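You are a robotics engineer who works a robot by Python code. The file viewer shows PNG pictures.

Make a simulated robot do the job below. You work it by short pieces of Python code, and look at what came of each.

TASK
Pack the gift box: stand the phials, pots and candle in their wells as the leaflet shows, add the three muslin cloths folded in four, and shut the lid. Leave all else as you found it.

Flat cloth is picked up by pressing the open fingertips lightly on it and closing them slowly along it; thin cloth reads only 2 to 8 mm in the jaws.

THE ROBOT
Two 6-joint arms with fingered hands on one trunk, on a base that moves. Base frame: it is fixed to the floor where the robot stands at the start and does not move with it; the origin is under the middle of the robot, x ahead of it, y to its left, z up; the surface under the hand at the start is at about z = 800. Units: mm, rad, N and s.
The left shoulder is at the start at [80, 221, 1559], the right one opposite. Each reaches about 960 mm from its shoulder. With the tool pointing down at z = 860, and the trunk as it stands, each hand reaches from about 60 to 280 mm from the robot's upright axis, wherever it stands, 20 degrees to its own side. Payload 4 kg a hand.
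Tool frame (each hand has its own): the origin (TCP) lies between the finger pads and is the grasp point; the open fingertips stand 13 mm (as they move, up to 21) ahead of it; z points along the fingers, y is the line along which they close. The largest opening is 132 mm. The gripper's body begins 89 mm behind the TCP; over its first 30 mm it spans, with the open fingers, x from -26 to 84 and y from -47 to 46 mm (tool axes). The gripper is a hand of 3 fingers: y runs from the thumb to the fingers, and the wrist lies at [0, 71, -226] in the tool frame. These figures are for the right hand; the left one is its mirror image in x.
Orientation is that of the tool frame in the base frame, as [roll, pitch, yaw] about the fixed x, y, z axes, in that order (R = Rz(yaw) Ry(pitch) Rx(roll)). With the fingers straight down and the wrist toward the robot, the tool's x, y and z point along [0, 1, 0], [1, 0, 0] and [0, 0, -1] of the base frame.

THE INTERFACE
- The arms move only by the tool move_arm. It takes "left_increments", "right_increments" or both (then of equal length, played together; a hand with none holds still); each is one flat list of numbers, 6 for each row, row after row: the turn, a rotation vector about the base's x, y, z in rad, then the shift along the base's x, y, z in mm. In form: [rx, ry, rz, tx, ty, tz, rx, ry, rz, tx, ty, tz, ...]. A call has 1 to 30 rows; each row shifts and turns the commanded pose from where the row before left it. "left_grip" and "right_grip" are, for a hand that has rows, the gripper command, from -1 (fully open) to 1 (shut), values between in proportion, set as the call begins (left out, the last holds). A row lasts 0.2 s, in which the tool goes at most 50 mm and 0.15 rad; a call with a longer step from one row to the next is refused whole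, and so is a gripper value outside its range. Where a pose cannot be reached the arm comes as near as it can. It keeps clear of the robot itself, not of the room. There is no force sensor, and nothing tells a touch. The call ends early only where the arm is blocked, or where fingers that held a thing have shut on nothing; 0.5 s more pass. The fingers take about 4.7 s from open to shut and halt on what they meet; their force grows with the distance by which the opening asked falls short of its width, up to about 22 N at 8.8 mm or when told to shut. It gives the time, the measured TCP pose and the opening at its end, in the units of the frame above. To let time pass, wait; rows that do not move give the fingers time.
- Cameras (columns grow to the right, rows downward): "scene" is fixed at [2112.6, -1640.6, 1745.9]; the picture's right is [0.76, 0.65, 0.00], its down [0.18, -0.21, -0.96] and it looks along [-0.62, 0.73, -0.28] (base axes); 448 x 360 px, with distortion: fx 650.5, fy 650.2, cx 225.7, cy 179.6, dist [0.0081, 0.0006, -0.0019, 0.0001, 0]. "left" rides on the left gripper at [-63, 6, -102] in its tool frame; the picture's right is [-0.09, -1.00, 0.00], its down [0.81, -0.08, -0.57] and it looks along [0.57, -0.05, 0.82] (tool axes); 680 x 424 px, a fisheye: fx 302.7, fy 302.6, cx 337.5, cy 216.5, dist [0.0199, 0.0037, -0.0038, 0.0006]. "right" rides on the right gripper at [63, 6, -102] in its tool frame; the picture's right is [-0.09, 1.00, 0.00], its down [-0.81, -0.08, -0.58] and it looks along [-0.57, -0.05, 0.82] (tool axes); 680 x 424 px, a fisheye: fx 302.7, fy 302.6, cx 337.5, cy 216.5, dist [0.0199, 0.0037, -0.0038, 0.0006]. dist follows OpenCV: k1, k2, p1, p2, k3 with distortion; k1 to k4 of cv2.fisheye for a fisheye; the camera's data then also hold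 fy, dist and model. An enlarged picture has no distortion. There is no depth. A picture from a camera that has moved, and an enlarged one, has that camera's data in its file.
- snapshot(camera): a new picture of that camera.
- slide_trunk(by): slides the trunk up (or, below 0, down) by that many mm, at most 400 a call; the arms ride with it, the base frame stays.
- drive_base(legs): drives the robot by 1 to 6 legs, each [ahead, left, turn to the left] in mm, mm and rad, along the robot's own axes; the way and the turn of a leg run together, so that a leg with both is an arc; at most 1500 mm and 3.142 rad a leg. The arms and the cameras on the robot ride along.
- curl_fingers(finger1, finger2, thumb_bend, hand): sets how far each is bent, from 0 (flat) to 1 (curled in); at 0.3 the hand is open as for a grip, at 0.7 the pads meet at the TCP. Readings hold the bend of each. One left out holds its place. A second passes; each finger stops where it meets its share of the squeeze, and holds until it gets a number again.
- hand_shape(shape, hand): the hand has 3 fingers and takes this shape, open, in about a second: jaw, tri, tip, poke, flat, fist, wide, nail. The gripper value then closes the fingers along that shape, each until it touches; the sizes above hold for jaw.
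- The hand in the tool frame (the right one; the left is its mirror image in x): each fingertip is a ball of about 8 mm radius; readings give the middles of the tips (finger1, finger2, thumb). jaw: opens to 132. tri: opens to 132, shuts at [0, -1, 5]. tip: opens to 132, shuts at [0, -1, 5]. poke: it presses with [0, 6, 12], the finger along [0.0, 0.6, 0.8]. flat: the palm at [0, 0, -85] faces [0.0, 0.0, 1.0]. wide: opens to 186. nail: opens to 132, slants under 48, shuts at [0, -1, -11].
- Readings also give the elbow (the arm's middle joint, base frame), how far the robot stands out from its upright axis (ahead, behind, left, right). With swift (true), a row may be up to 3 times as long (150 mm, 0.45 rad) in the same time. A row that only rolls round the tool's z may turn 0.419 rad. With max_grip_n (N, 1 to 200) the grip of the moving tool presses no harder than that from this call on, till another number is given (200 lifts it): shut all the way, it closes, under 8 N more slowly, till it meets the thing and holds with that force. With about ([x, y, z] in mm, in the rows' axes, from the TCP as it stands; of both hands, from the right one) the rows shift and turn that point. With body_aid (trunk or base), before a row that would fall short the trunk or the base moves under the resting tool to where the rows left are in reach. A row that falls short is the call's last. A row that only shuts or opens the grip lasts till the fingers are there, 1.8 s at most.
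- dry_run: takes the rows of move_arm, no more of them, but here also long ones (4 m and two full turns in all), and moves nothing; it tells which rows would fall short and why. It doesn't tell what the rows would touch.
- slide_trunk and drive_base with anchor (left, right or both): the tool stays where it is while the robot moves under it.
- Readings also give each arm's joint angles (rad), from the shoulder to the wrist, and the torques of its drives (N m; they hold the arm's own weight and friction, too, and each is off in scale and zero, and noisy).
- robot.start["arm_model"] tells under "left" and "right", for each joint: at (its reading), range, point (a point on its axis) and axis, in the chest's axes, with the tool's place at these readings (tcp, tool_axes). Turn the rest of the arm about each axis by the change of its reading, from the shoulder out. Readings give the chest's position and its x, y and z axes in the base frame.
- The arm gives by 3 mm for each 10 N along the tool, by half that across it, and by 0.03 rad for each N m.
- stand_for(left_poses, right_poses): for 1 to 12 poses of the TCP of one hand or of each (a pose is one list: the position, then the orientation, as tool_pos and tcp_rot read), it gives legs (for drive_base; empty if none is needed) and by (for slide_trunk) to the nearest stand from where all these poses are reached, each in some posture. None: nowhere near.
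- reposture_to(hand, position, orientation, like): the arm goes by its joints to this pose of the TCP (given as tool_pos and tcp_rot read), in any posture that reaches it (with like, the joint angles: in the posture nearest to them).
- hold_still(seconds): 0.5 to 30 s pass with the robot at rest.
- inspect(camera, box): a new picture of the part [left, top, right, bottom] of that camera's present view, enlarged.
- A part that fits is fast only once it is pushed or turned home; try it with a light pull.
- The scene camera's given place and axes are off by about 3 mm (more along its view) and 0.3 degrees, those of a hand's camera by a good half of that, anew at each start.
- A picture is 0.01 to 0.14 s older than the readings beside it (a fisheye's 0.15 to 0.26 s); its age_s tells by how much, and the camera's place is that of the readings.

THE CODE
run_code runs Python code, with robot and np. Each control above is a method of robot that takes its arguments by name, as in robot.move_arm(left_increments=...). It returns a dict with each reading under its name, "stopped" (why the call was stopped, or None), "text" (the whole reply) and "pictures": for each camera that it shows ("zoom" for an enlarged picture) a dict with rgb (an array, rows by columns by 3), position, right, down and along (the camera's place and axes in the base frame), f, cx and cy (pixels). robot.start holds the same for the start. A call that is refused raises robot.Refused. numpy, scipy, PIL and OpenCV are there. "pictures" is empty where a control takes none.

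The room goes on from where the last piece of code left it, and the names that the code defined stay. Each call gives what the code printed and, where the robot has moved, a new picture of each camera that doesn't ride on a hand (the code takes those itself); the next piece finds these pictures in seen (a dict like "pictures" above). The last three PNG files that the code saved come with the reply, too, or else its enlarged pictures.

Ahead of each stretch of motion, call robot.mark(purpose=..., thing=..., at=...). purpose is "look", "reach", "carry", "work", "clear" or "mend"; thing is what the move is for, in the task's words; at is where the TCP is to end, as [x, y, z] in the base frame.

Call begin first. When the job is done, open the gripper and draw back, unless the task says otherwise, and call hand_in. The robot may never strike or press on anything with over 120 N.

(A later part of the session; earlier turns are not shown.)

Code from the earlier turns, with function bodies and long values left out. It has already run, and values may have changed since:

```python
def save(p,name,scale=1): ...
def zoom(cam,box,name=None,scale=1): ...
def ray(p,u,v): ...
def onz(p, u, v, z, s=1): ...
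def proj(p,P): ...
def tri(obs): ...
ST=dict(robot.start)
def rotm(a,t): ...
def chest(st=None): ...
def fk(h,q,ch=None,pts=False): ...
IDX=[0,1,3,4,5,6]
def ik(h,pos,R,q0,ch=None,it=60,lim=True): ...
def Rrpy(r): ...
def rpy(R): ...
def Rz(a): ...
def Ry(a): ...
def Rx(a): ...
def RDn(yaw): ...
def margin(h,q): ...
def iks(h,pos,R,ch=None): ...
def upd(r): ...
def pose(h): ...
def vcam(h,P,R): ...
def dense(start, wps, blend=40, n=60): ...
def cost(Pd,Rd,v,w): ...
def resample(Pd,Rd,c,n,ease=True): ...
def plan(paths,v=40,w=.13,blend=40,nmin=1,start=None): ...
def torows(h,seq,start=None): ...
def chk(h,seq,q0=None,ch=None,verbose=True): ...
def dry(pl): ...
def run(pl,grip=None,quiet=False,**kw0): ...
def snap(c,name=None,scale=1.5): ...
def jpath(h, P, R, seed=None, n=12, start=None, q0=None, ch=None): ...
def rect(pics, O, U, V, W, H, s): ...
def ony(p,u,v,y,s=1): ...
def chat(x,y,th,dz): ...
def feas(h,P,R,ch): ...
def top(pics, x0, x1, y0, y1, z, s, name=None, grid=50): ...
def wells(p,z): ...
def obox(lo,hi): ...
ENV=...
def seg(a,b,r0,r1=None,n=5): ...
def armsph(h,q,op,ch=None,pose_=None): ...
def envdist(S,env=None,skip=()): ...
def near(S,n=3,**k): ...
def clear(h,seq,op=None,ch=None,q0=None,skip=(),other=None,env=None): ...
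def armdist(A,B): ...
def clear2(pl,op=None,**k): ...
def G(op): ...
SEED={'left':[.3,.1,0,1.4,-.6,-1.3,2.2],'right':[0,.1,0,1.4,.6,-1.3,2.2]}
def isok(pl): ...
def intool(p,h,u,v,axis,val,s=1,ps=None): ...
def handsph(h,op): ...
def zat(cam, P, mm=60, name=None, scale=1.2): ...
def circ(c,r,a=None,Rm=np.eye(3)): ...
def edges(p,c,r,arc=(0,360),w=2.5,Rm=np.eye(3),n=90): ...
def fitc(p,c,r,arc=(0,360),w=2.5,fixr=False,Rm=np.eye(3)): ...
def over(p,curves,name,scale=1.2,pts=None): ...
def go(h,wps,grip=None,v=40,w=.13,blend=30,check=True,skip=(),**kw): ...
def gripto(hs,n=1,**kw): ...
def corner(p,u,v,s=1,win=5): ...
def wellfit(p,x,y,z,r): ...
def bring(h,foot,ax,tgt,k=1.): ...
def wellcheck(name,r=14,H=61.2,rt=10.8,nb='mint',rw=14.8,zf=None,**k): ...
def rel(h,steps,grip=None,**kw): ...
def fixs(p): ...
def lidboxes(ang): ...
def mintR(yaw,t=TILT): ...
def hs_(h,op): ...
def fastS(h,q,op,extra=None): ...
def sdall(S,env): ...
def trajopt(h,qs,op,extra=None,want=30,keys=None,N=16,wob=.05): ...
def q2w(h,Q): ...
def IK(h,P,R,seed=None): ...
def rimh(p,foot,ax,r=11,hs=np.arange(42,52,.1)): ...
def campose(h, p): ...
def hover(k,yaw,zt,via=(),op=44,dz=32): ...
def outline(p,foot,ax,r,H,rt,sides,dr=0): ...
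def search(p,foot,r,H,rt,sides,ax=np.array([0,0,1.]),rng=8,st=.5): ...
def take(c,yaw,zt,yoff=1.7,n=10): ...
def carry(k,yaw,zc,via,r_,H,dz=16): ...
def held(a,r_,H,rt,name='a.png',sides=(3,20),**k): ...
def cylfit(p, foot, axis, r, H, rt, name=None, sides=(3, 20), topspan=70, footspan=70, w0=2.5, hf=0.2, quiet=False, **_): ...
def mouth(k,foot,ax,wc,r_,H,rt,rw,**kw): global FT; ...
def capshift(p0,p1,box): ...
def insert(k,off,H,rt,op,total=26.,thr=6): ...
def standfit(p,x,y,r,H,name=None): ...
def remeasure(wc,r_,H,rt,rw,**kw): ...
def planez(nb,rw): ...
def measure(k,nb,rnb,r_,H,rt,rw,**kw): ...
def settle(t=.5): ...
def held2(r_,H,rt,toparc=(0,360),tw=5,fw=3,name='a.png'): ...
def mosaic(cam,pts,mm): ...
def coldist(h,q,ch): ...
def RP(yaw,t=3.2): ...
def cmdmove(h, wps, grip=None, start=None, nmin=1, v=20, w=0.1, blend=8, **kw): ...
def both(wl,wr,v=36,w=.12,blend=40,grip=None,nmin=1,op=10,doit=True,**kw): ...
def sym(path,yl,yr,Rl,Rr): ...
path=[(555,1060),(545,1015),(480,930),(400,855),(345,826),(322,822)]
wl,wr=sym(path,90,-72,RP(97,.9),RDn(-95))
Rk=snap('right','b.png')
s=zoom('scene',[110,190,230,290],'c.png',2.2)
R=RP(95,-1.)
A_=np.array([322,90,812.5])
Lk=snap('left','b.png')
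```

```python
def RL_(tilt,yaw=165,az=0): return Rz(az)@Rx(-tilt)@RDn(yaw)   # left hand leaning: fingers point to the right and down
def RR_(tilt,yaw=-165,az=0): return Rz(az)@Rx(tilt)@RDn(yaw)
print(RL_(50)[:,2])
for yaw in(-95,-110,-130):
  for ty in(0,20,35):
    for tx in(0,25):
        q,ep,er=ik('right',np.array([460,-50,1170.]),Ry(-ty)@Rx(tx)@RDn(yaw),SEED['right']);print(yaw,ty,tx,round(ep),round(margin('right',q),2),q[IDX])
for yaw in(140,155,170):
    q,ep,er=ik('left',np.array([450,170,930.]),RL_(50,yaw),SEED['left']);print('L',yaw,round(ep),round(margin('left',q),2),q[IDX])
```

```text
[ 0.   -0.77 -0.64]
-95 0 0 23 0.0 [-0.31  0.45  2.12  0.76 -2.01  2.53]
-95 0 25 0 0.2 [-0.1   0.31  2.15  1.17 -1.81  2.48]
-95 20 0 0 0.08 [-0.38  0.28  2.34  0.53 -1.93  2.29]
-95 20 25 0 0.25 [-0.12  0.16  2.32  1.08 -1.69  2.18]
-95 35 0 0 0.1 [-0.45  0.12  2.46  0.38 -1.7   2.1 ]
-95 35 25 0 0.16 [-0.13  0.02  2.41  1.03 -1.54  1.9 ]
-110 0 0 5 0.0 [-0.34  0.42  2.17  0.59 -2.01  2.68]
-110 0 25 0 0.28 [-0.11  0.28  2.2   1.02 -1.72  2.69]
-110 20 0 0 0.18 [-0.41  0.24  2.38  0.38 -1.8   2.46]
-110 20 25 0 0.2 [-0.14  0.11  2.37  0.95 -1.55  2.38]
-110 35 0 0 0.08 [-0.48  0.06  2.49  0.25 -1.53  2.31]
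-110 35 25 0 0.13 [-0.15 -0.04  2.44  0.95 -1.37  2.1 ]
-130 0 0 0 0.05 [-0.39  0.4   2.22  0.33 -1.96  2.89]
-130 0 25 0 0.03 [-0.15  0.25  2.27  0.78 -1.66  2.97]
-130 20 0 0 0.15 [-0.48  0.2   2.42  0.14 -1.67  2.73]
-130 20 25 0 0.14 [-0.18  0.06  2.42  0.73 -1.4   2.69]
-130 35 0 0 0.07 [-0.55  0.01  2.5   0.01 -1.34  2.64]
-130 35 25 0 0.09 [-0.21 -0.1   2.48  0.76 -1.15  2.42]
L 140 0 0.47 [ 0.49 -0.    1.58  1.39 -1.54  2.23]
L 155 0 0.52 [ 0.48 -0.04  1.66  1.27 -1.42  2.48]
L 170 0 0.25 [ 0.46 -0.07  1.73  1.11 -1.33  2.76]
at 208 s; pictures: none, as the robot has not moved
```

```python
import inspect as _i
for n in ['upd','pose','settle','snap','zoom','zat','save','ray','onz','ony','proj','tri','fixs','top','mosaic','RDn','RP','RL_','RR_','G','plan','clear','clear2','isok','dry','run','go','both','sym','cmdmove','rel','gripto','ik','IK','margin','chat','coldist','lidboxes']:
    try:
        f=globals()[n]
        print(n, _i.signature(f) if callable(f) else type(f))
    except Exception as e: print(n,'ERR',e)
print(ST.keys())
print(pose('left'),pose('right'))
print(ENV if not callable(ENV) else '')
s=snap('scene','s.png'); l=snap('left','l.png'); r=snap('right','r.png')
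```

```text
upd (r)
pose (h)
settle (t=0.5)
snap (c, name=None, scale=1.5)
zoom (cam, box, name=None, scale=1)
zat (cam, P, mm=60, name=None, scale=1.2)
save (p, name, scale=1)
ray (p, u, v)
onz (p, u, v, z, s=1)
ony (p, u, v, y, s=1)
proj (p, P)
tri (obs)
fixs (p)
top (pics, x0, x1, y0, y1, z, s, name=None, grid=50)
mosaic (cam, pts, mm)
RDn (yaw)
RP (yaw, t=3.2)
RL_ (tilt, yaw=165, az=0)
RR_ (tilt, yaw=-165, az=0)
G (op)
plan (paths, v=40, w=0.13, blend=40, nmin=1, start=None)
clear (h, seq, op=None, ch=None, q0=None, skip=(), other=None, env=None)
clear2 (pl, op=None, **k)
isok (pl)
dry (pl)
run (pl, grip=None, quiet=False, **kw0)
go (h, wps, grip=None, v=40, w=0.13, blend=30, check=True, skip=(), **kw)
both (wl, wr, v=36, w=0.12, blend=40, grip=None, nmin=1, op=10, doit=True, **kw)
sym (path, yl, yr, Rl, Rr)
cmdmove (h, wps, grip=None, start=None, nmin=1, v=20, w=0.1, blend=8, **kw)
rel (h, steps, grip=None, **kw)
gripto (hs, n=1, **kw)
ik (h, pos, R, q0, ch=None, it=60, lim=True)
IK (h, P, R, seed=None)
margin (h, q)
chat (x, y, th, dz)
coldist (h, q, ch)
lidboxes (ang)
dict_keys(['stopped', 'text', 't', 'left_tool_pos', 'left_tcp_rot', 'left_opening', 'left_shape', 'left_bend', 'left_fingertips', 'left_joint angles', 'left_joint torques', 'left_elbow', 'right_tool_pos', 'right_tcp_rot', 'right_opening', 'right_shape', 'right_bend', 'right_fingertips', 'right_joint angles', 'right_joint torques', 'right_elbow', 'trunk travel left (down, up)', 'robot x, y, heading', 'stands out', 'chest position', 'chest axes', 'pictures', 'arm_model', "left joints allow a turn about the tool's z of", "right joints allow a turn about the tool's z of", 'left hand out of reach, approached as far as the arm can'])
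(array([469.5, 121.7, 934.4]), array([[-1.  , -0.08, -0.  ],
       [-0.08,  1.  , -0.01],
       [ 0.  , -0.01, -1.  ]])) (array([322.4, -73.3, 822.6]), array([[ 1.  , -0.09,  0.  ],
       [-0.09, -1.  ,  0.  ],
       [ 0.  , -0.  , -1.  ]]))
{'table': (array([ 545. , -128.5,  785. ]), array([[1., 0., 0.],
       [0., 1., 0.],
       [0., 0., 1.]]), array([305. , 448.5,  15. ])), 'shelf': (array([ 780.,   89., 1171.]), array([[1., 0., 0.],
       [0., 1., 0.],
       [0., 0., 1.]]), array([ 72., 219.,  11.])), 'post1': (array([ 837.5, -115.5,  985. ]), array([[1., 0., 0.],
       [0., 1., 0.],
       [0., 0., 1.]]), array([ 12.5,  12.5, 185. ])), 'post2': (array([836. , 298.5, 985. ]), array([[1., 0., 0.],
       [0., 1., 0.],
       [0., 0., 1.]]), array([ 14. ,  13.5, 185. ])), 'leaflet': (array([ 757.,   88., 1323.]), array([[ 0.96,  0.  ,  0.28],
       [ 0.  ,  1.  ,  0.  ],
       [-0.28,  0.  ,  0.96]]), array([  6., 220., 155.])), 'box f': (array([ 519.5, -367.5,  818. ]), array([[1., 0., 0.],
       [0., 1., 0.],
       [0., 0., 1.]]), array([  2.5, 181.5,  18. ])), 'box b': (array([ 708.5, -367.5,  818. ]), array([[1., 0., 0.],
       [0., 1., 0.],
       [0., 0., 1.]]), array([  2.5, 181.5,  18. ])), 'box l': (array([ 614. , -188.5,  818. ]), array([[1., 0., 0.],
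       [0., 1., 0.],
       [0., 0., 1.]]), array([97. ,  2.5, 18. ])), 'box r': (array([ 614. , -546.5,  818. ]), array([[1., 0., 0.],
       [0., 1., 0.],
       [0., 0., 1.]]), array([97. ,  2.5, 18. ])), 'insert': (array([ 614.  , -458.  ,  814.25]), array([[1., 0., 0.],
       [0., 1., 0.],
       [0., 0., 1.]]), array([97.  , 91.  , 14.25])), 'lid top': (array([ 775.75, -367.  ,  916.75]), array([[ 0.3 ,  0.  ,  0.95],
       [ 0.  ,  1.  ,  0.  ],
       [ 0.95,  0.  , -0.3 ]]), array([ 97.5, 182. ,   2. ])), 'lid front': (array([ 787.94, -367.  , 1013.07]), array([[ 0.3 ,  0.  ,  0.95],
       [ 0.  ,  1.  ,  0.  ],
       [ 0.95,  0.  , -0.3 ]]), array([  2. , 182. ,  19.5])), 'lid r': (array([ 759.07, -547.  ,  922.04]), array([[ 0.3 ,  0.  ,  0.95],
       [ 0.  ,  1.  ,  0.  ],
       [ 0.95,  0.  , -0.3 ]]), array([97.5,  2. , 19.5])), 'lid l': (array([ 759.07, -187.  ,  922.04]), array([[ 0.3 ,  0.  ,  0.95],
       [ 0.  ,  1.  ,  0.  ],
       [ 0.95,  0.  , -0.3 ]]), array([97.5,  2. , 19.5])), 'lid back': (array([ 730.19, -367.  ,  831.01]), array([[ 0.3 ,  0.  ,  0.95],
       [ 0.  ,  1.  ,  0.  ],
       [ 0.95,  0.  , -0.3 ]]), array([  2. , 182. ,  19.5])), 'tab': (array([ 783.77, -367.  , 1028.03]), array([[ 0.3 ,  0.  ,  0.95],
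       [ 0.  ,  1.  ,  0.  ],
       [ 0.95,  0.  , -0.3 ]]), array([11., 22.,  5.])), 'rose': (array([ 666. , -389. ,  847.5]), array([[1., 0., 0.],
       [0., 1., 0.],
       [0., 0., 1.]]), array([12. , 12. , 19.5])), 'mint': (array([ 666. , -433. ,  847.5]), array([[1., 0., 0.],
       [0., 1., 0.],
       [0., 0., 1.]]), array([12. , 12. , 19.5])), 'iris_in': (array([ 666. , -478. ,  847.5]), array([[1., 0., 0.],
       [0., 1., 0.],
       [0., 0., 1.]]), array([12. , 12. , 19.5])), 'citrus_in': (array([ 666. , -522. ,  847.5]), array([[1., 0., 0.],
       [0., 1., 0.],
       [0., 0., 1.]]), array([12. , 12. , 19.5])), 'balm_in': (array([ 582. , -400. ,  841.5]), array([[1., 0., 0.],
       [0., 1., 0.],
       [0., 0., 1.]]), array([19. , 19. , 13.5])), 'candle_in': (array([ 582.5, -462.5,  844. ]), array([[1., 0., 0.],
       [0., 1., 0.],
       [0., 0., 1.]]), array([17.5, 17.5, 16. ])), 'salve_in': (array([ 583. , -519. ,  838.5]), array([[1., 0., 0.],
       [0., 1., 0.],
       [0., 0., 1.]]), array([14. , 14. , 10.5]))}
at 208 s; pictures: s.png, l.png, r.png
```

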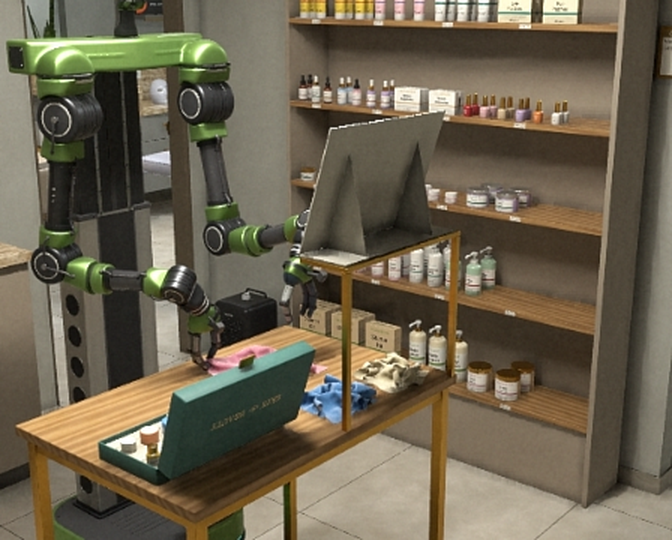

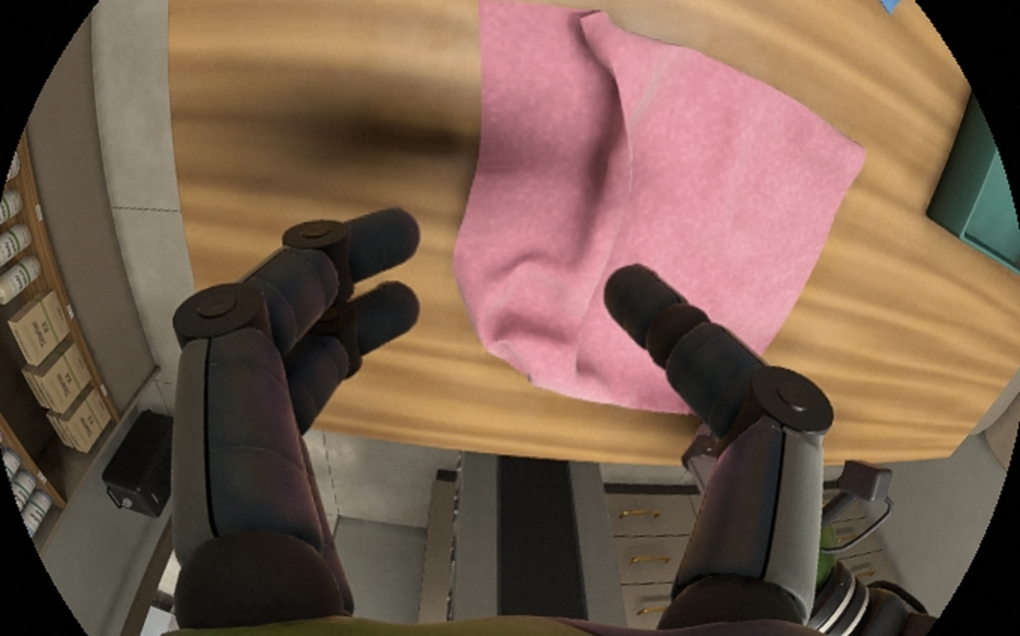

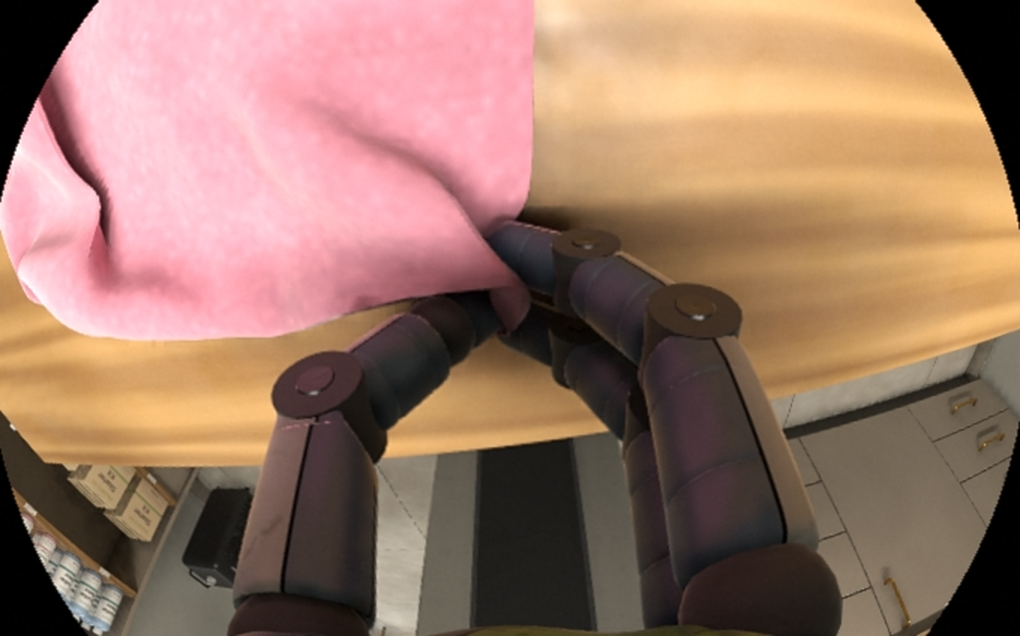

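```python
im=top([l],270,620,-160,220,801,2.2,'t.png',50)
print(np.round(RL_(50,155),2)); print(np.round(RL_(0,155),2)); print(np.round(RL_(50,155,30),2))
print(np.round(Ry(-20)@Rx(25)@RDn(-95),2))
print(G(0),G(30),G(52),G(132))
pl=both([((450,170,930),RL_(50,155))],[((340,-70,900),RDn(-95)),((460,-50,1170),Ry(-20)@Rx(25)@RDn(-95))],doit=False)
print(type(pl), pl.keys() if hasattr(pl,'keys') else pl)
```

```text
[[-0.42 -0.91  0.  ]
 [-0.58  0.27 -0.77]
 [ 0.69 -0.32 -0.64]]
[[-0.42 -0.91  0.  ]
 [-0.91  0.42  0.  ]
 [ 0.    0.   -1.  ]]
[[-0.07 -0.92  0.38]
 [-0.72 -0.22 -0.66]
 [ 0.69 -0.32 -0.64]]
[[ 0.95  0.06  0.31]
 [-0.08 -0.9   0.42]
 [ 0.31 -0.43 -0.85]]
1.0 0.5454545454545454 0.21212121212121215 -1.0
left rows 13 min margin 0.23 max joint step 0.06 bad [] q_end [ 0.48 -0.04  1.66  1.27 -1.42  2.48]
   clearance [('table', (106.2, 'row12', 's10')), ('shelf', (177.5, 'row0', 's44')), ('leaflet', (185.9, 'row0', 's44')), ('post2', (274.3, 'row4', 's44'))]
right rows 13 min margin 0.25 max joint step 0.08 bad [] q_end [-0.12  0.16  2.32  1.08 -1.69  2.18]
   clearance [('table', (25.0, 'row0', 's0')), ('box f', (175.4, 'row0', 's45')), ('box l', (175.4, 'row0', 's45')), ('shelf', (219.2, 'row10', 's44'))]
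   between arms 140
   hand distance 229..326
<class 'NoneType'> None
at 208 s; pictures: scene, t.png
```

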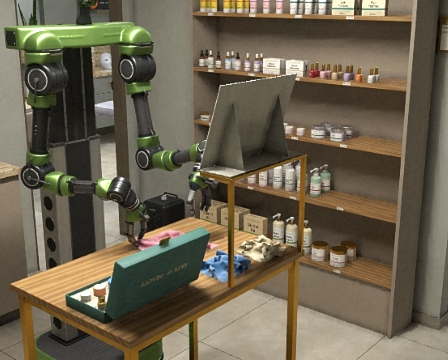

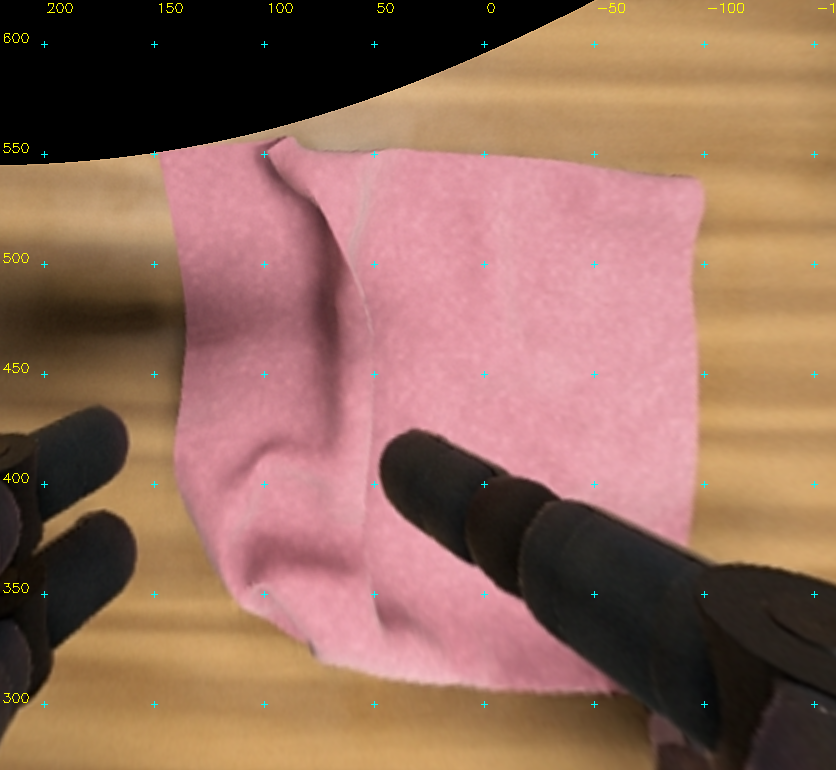

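```python
robot.mark(purpose='work',thing='pink muslin cloth',at=[460,-50,1170])
both([((455,190,945),RL_(20,125)),((450,190,930),RL_(50,155))],[((345,-70,900),RDn(-95)),((460,-50,1170),Ry(-20)@Rx(25)@RDn(-95))],v=30)
settle(1.0)
s=zoom('scene',[110,120,290,290],'s.png',1); l=snap('left','l.png'); r=snap('right','r.png')
print(pose('left')[0],pose('right')[0],ST['right_opening'])
```

```text
left rows 16 min margin 0.24 max joint step 0.06 bad [] q_end [ 0.53 -0.01  1.63  1.27 -1.46  2.46]
   clearance [('table', (106.2, 'row15', 's10')), ('shelf', (178.1, 'row0', 's44')), ('leaflet', (186.3, 'row0', 's44')), ('post2', (281.6, 'row3', 's44'))]
right rows 16 min margin 0.25 max joint step 0.06 bad [] q_end [-0.12  0.16  2.32  1.08 -1.69  2.18]
   clearance [('table', (16.8, 'row0', 's0')), ('box f', (171.2, 'row0', 's45')), ('box l', (171.2, 'row0', 's45')), ('shelf', (218.5, 'row13', 's44'))]
   between arms 145
   hand distance 267..340
left t 211.9 at [450.9 190.1 930. ] err [0.9 0.1 0. ] rot err 0.007 open 51.9 q [ 0.53 -0.03  1.65  1.28 -1.46  2.46]
right t 211.9 at [ 460.   -49.6 1170. ] err [0.  0.4 0. ] rot err 0.006 open 0.0 q [-0.12  0.15  2.34  1.08 -1.69  2.19]
[450.8 190.1 929.9] [ 459.8  -49.  1169.5] 0.0
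at 216 s; pictures: scene, s.png, l.png, r.png
```

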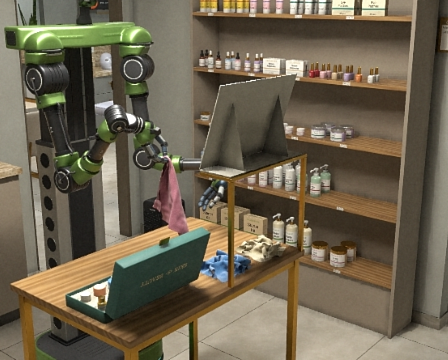

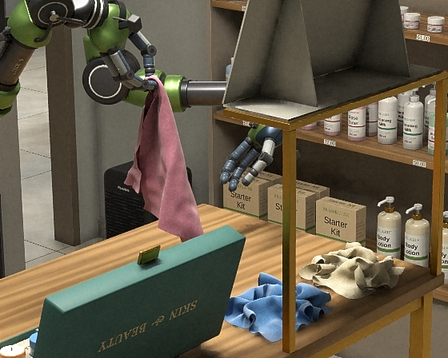

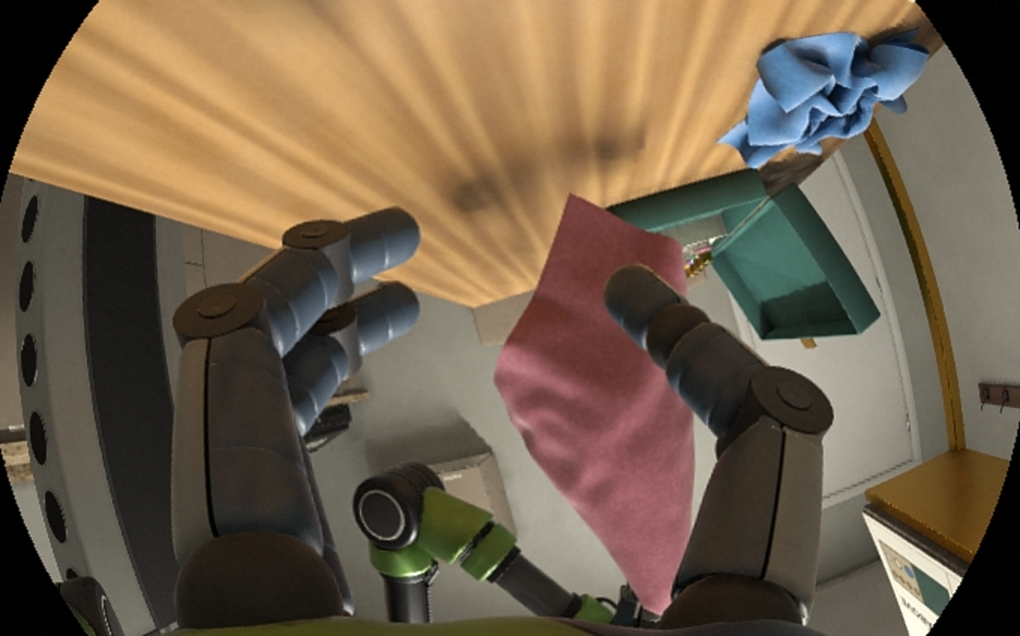

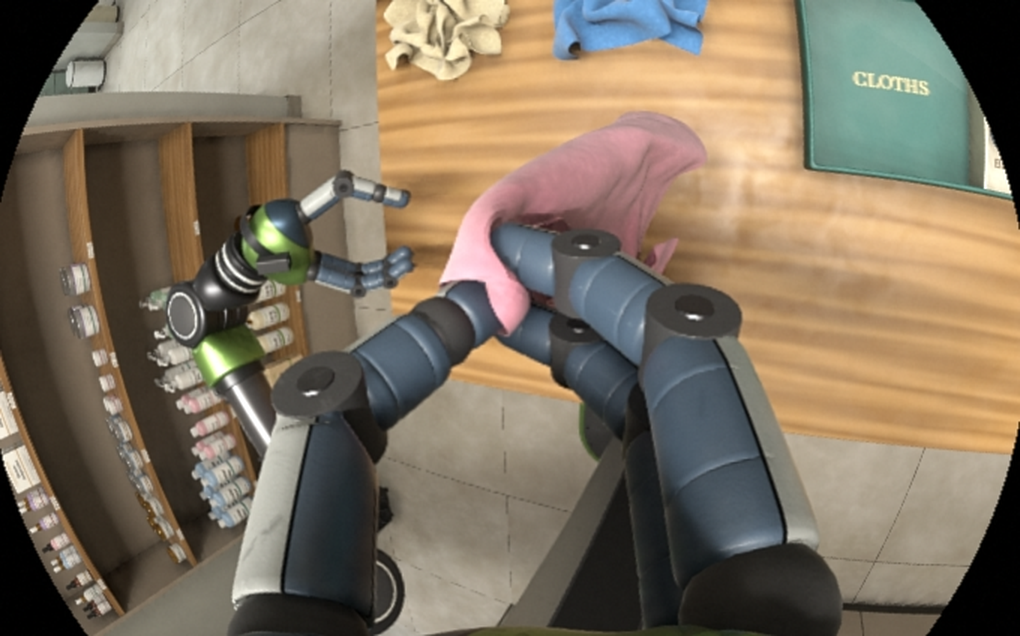

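```python
zs=zoom('scene',[145,150,205,250],'s.png',1.6)
zl=zoom('left',[300,110,500,420],'l.png',1.4)
zr=zoom('right',[270,50,500,250],'r.png',1.4)
for z in (zs,zl,zr): print(z['rgb'].shape, z['f'])
```

```text
(358, 448, 3) 2329.0
(680, 680, 3) 526.9
(680, 680, 3) 743.9
at 218 s; pictures: s.png, l.png, r.png
```

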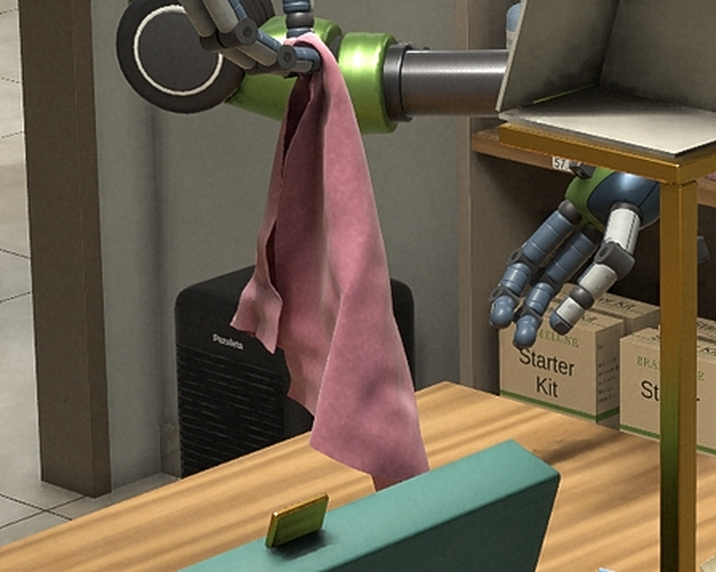

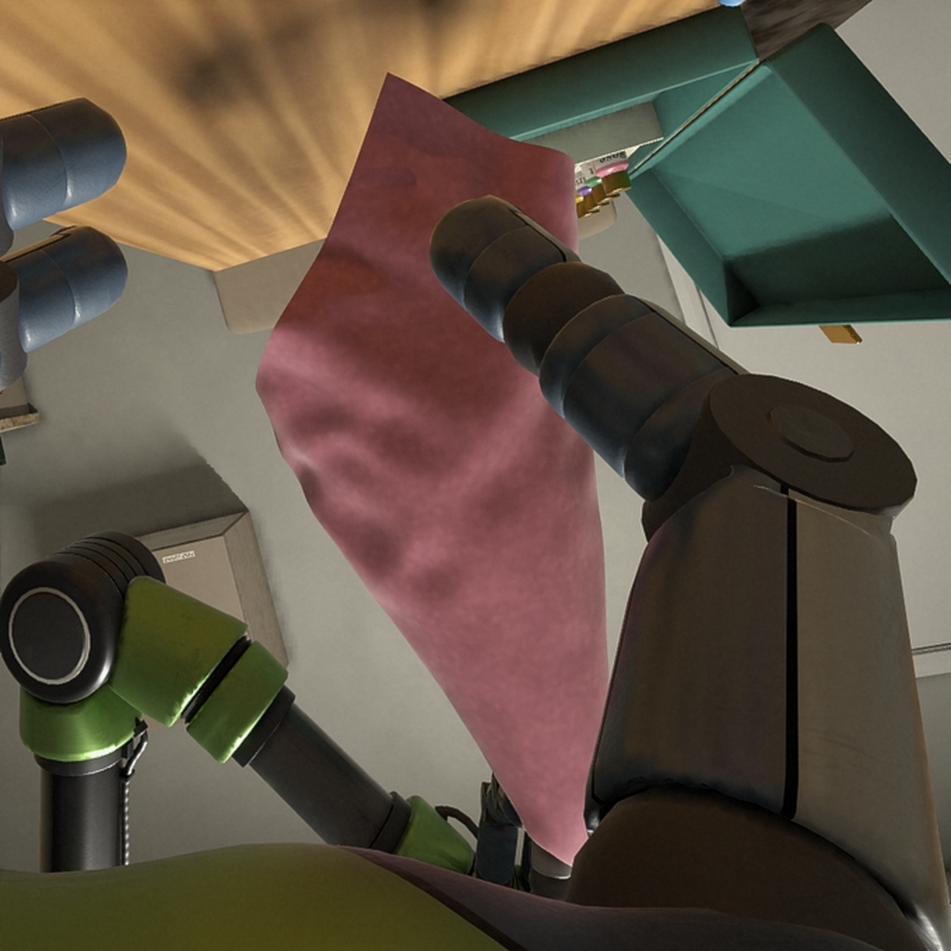

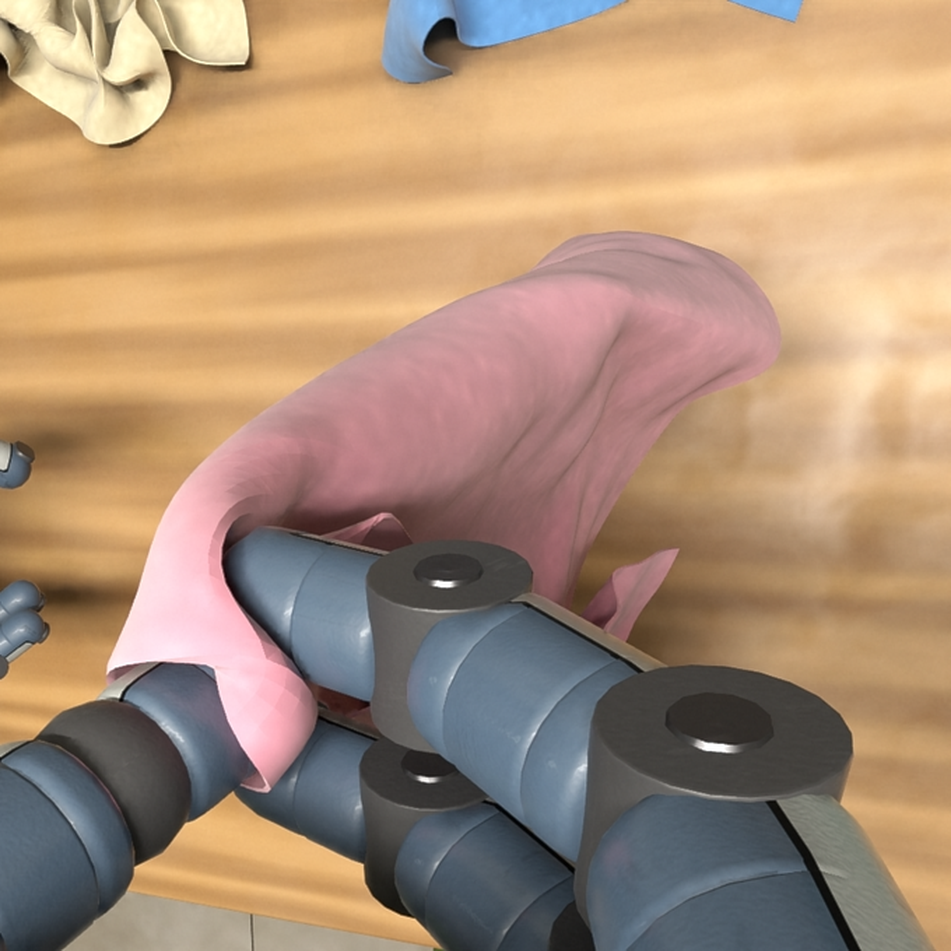

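```python
zs2=fixs(zs)
print(tri([(zs2,231,323,1.6),(zr,678,549,1.4)]))
print(tri([(zs2,311,444,1.6),(zr,678,549,1.4)]))
print(tri([(zs2,231,323,1.6),(zr,390,513,1.4)]))
print(tri([(zs2,311,444,1.6),(zr,390,513,1.4)]))
print(tri([(zl,388,73,1.4),(zr,390,513,1.4)]))
print(tri([(zl,388,73,1.4),(zr,678,549,1.4)]))
print(tri([(zl,258,380,1.4),(zs2,290,395,1.6)]))
print(tri([(zl,258,380,1.4),(zs2,272,350,1.6)]))
print(tri([(zl,572,155,1.4),(zs2,400,485,1.6)]))
print(tri([(zs2,311,444,1.6),(zr,690,400,1.4)]))
for y in (-100,-80,-60,-40,-20,0): print(y, ony(zl,388,73,y,1.4), ony(zs2,231,323,y,1.6), ony(zs2,311,444,y,1.6))
```

```text
(array([452.41, -84.72, 997.77]), [13.4, 13.4])
(array([460.21, -58.4 , 909.23]), [11.0, 11.0])
(array([443.97, -37.32, 996.59]), [43.8, 43.8])
(array([444.57,  12.1 , 895.02]), [29.7, 29.7])
(array([471.56,  51.26, 857.92]), [11.9, 11.9])
(array([466.18, -56.1 , 820.59]), [22.6, 22.6])
(array([402.01,  -9.39, 932.98]), [15.7, 15.7])
(array([394.8 , -13.44, 947.68]), [0.3, 0.3])
(array([549.24, -43.91, 892.65]), [8.2, 8.2])
(array([494.68, -70.34, 921.75]), [4.4, 4.4])
-100 [ 490.76 -100.    801.79] [ 449.15 -100.   1000.36] [ 519.07 -100.    935.26]
-80 [489.8 -80.  809.1] [427.55 -80.   990.69] [498.38 -80.   924.74]
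-60 [488.84 -60.   816.41] [405.96 -60.   981.01] [477.69 -60.   914.22]
-40 [487.87 -40.   823.71] [384.36 -40.   971.33] [457.01 -40.   903.69]
-20 [486.91 -20.   831.02] [362.77 -20.   961.65] [436.32 -20.   893.17]
0 [485.95   0.   838.33] [341.17   0.   951.97] [415.63   0.   882.64]
at 218 s; pictures: none, as the robot has not moved
```

```python
import cv2
from PIL import Image
def epi(pa,pts,sa,pb,sb,name,d0=100,d1=500):
    im=cv2.resize(pb['rgb'],None,fx=sb,fy=sb,interpolation=cv2.INTER_CUBIC).copy()
    cols=[(255,255,0),(0,255,255),(0,255,0),(255,0,0),(255,0,255),(255,255,255)]
    for k,(u,v) in enumerate(pts):
        d=ray(pa,u/sa,v/sa); 
        if isinstance(d,tuple): d=d[1]
        o=np.array(pa['position'],float); d=np.array(d)/np.linalg.norm(d)
        q=[np.array(proj(pb,o+d*t))[:2]*sb for t in np.linspace(d0,d1,41)]
        for i in range(40): cv2.line(im,tuple(np.int32(q[i])),tuple(np.int32(q[i+1])),cols[k%6],1)
        for i in range(0,41,5):
            P=o+d*np.linspace(d0,d1,41)[i]
            cv2.circle(im,tuple(np.int32(q[i])),2,cols[k%6],-1); cv2.putText(im,'%d'%P[2],tuple(np.int32(q[i])+[3,0]),0,0.35,cols[k%6],1)
    Image.fromarray(im).save(name)
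print(ray(zr,300,300))
zs=zoom('scene',[150,160,195,235],None); zs2=fixs(zs)
epi(zr,[(678,549),(390,513),(780,345),(690,402),(610,575)],1.4,zs2,2.5,'a.png',150,480)
epi(zr,[(678,549),(390,513),(780,345),(690,402),(610,575)],1.4,zl,1.4,'b.png',150,480)
```

```text
[ 0.01  0.32 -0.95]
Traceback (most recent call last):
  File "code108", line 18, in <module>
    epi(zr,[(678,549),(390,513),(780,345),(690,402),(610,575)],1.4,zs2,2.5,'a.png',150,480)
    ~~~^^^^^^^^^^^^^^^^^^^^^^^^^^^^^^^^^^^^^^^^^^^^^^^^^^^^^^^^^^^^^^^^^^^^^^^^^^^^^^^^^^^^
  File "code108", line 11, in epi
    for i in range(40): cv2.line(im,tuple(np.int32(q[i])),tuple(np.int32(q[i+1])),cols[k%6],1)
                        ~~~~~~~~^^^^^^^^^^^^^^^^^^^^^^^^^^^^^^^^^^^^^^^^^^^^^^^^^^^^^^^^^^^^^^
cv2.error: OpenCV(4.12.0) :-1: error: (-5:Bad argument) in function 'line'
> Overload resolution failed:
>  - Can't parse 'pt1'. Expected sequence length 2, got 1
>  - Can't parse 'pt1'. Expected sequence length 2, got 1
at 218 s; pictures: 415_zoom.png
```

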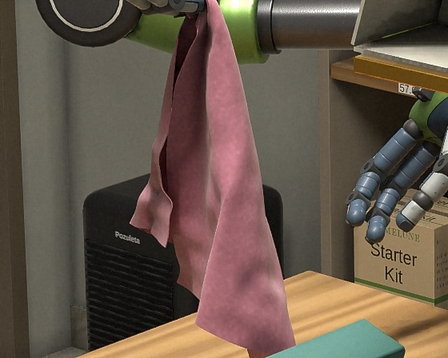

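```python
def pj(p,P): return np.array(proj(p,np.array(P,float))).ravel()[:2]
def epi(pa,pts,sa,pb,sb,name,d0=100,d1=500):
    im=cv2.resize(pb['rgb'],None,fx=sb,fy=sb,interpolation=cv2.INTER_CUBIC).copy()
    cols=[(255,255,0),(0,255,255),(0,255,0),(255,0,0),(255,0,255),(255,255,255)]
    for k,(u,v) in enumerate(pts):
        d=np.array(ray(pa,u/sa,v/sa)).ravel()
        o=np.array(pa['position'],float); d=d/np.linalg.norm(d)
        ts=np.linspace(d0,d1,41)
        q=[pj(pb,o+d*t)*sb for t in ts]
        ip=lambda a:(int(np.clip(a[0],-5000,5000)),int(np.clip(a[1],-5000,5000)))
        for i in range(40): cv2.line(im,ip(q[i]),ip(q[i+1]),cols[k%6],1)
        for i in range(0,41,5):
            P=o+d*ts[i]
            cv2.circle(im,ip(q[i]),2,cols[k%6],-1); cv2.putText(im,'%d'%P[2],ip(q[i]+[3,0]),0,0.35,cols[k%6],1)
    Image.fromarray(im).save(name)
epi(zr,[(678,549),(390,513),(780,345),(690,402),(610,575)],1.4,zs2,2.5,'a.png',150,480)
epi(zr,[(678,549),(390,513),(780,345),(690,402),(610,575)],1.4,zl,1.4,'b.png',150,480)
```

```text
at 218 s; pictures: a.png, b.png
```

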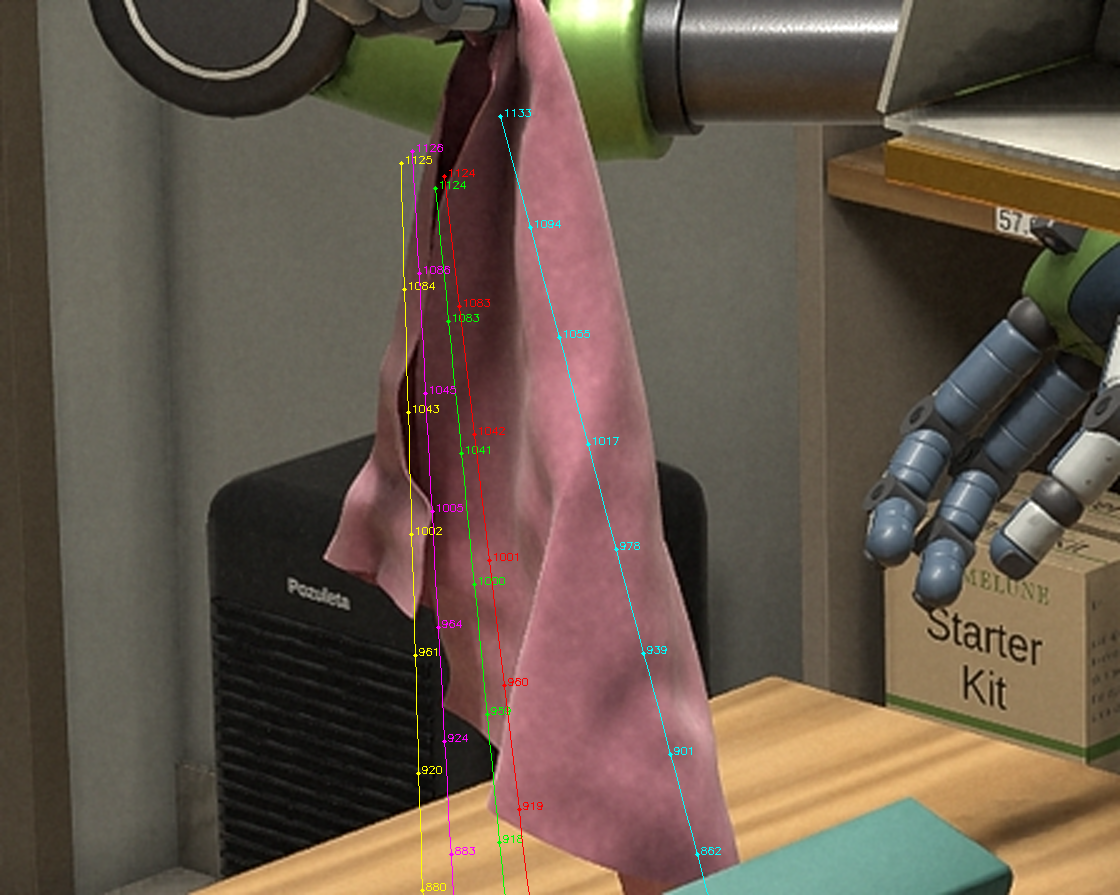

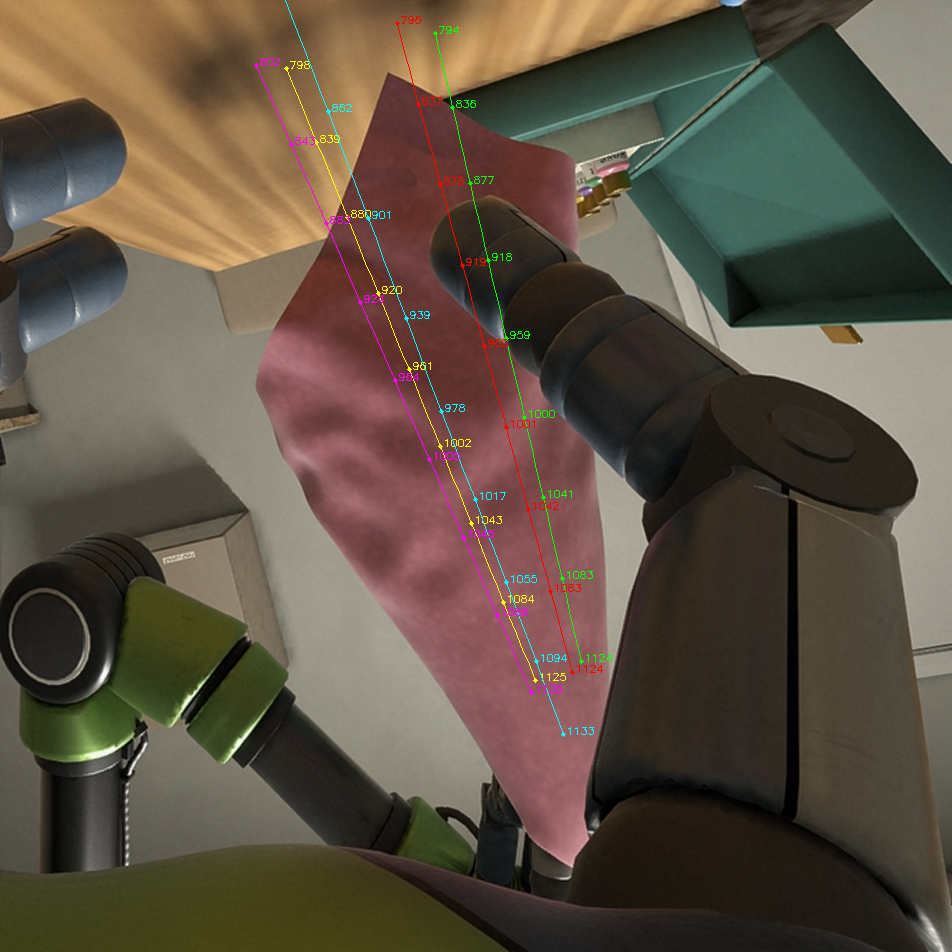

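```python
print(IK('left',np.array([450,120,1070.]),Ry(-40)@RDn(20)))
am=robot.start['arm_model']
for h in ('left','right'):
    print(h,[j['range'] for j in am[h]['joints']] if isinstance(am[h],dict) and 'joints' in am[h] else am[h])
print(ST['left_joint angles'],ST['right_joint angles'],SEED,IDX)
print(ST['chest position'])
```

```text
Traceback (most recent call last):
  File "code110", line 1, in <module>
    print(IK('left',np.array([450,120,1070.]),Ry(-40)@RDn(20)))
          ~~^^^^^^^^^^^^^^^^^^^^^^^^^^^^^^^^^^^^^^^^^^^^^^^^^^
  File "code39", line 38, in IK
    q,ep,er=ik(h,np.array(P,float),R,seed if seed is not None else SEED[h]);assert ep<1.5 and er<.02,(ep,er,q);return q
                                                                                   ^^^^^^^^^^^^^^^^^
AssertionError: (64.01009810963545, 0.2783280914306881, array([-0.16, -0.02,  0.  ,  2.39,  0.29, -2.01,  0.62]))
at 218 s; pictures: none, as the robot has not moved
```

```python
am=robot.start['arm_model']
print(am['left'])
print(ST['left_joint angles'],ST['right_joint angles'],SEED,IDX)
print(ST['chest position'])
```

```text
{'at': [0.31015, 0.65781, 0.0, 0.67928, -0.21677, -1.9998, -0.33214], 'range': [[-1.8675, 1.8675], [-1.15192, 2.16421], [0.0, 0.0], [0.03491, 2.56563], [-2.86234, 2.86234], [-2.00713, 2.00713], [-3.00197, 3.00197]], 'point': [[74.2, 220.0, 104.1], [74.5, 220.1, 0.5], [140.4, 241.1, -88.3], [322.4, 299.3, -272.1], [415.7, 329.2, -334.1], [631.3, 398.2, -387.1], [586.6, 398.3, -441.0]], 'axis': [[-0.0035, -0.0005, 1.0], [0.3051, -0.9523, 0.0006], [0.0, 0.0, 0.0], [0.3051, -0.9523, 0.0006], [-0.9272, -0.297, 0.2283], [0.2513, -0.9451, -0.2088], [0.6383, -0.0003, 0.7698]], 'slides': [False, False, False, False, False, False, False], 'tcp': [561.9, 398.4, -613.2], 'tool_axes':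 [[-0.0003, 1.0, 0.0006], [1.0, 0.0003, 0.0058], [0.0058, 0.0006, -1.0]]}
[0.532, -0.026, 0.0, 1.648, 1.278, -1.463, 2.463] [-0.12, 0.154, 0.0, 2.335, 1.079, -1.691, 2.189] {'left': [0.3, 0.1, 0, 1.4, -0.6, -1.3, 2.2], 'right': [0, 0.1, 0, 1.4, 0.6, -1.3, 2.2]} [0, 1, 3, 4, 5, 6]
[-14.5, -26.4, 1448.9]
at 218 s; pictures: none, as the robot has not moved
```

```python
def IKs(h,P,R,ch=None,seeds=None):
    out=[]
    S=seeds or [[a,0.1,0,1.6,b,c,d] for a in (0.2 if h=='left' else -0.2,) for b in (-1.2,0,1.2) for c in (-1.3,) for d in (-2.2,0,2.2)]+[[0,0.1,0,1.8,b,1.0,d] for b in (-1.5,0,1.5) for d in (-2,0,2)]
    for s in S:
        q,ep,er=ik(h,np.array(P,float),R,np.array(s,float),ch=ch)
        if ep<1.5 and er<0.02 and not any(np.abs(q-o).max()<0.1 for o in out): out.append(q)
    return out
for tilt in (30,45,60,75):
    for P in [(350,120,1070),(450,120,1070),(550,120,950),(330,120,820),(450,120,820)]:
        row=[]
        for yaw in (0,20,40):
            o=IKs('left',P,Ry(-tilt)@RDn(yaw),seeds=[[0.1,0.1,0,1.8,0,-1.3,0.3]])
            row.append('%.2f'%margin('left',o[0]) if o else ' -- ')
        print(tilt,P,row)
```

```text
30 (350, 120, 1070) [' -- ', ' -- ', ' -- ']
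30 (450, 120, 1070) [' -- ', ' -- ', ' -- ']
30 (550, 120, 950) [' -- ', ' -- ', '0.08']
30 (330, 120, 820) ['0.27', '0.37', '0.49']
30 (450, 120, 820) ['0.22', '0.29', '0.41']
45 (350, 120, 1070) [' -- ', ' -- ', ' -- ']
45 (450, 120, 1070) [' -- ', ' -- ', '0.02']
45 (550, 120, 950) ['0.17', '0.24', '0.36']
45 (330, 120, 820) ['0.58', '0.57', '0.56']
45 (450, 120, 820) ['0.55', '0.62', '0.74']
60 (350, 120, 1070) [' -- ', ' -- ', ' -- ']
60 (450, 120, 1070) ['0.12', '0.11', '0.11']
60 (550, 120, 950) ['0.52', '0.59', '0.62']
60 (330, 120, 820) ['0.53', '0.50', '0.48']
60 (450, 120, 820) ['0.80', '0.79', '0.77']
75 (350, 120, 1070) ['0.00', ' -- ', '0.02']
75 (450, 120, 1070) ['0.14', '0.14', '0.15']
75 (550, 120, 950) ['0.66', '0.66', '0.68']
75 (330, 120, 820) ['0.51', '0.48', '0.47']
75 (450, 120, 820) ['0.75', '0.74', '0.73']
at 218 s; pictures: none, as the robot has not moved
```

```python
print('D',tri([(zs2,488,808,2.5),(zr,779,350,1.4)]), tri([(zs2,488,808,2.5),(zr,772,368,1.4)]))
print('B',tri([(zs2,415,617,2.5),(zr,678,549,1.4)]))
print('fold',tri([(zl,572,155,1.4),(zr,640,232,1.4)]),tri([(zl,572,155,1.4),(zr,590,238,1.4)]),tri([(zl,572,155,1.4),(zr,720,255,1.4)]))
print('edge',tri([(zs2,555,490,2.5),(zr,690,402,1.4)]))
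epi(zs2,[(488,808),(555,490),(620,870),(325,558),(415,617),(738,860),(660,500),(448,710)],2.5,zr,1.4,'a.png',2200,2500)
```

```text
D (array([509.14, -90.58, 929.72]), [0.9, 0.9]) (array([505.33, -88.44, 928.09]), [0.2, 0.2])
B (array([459.27, -72.64, 975.14]), [0.0, 0.0])
fold (array([552.71, -43.37, 886.31]), [2.4, 2.4]) (array([550.63, -28.61, 889.2 ]), [0.9, 0.9]) (array([551.13, -66.12, 881.49]), [9.3, 9.3])
edge (array([ 502.38,  -68.89, 1022.91]), [11.0, 11.0])
at 218 s; pictures: a.png
```

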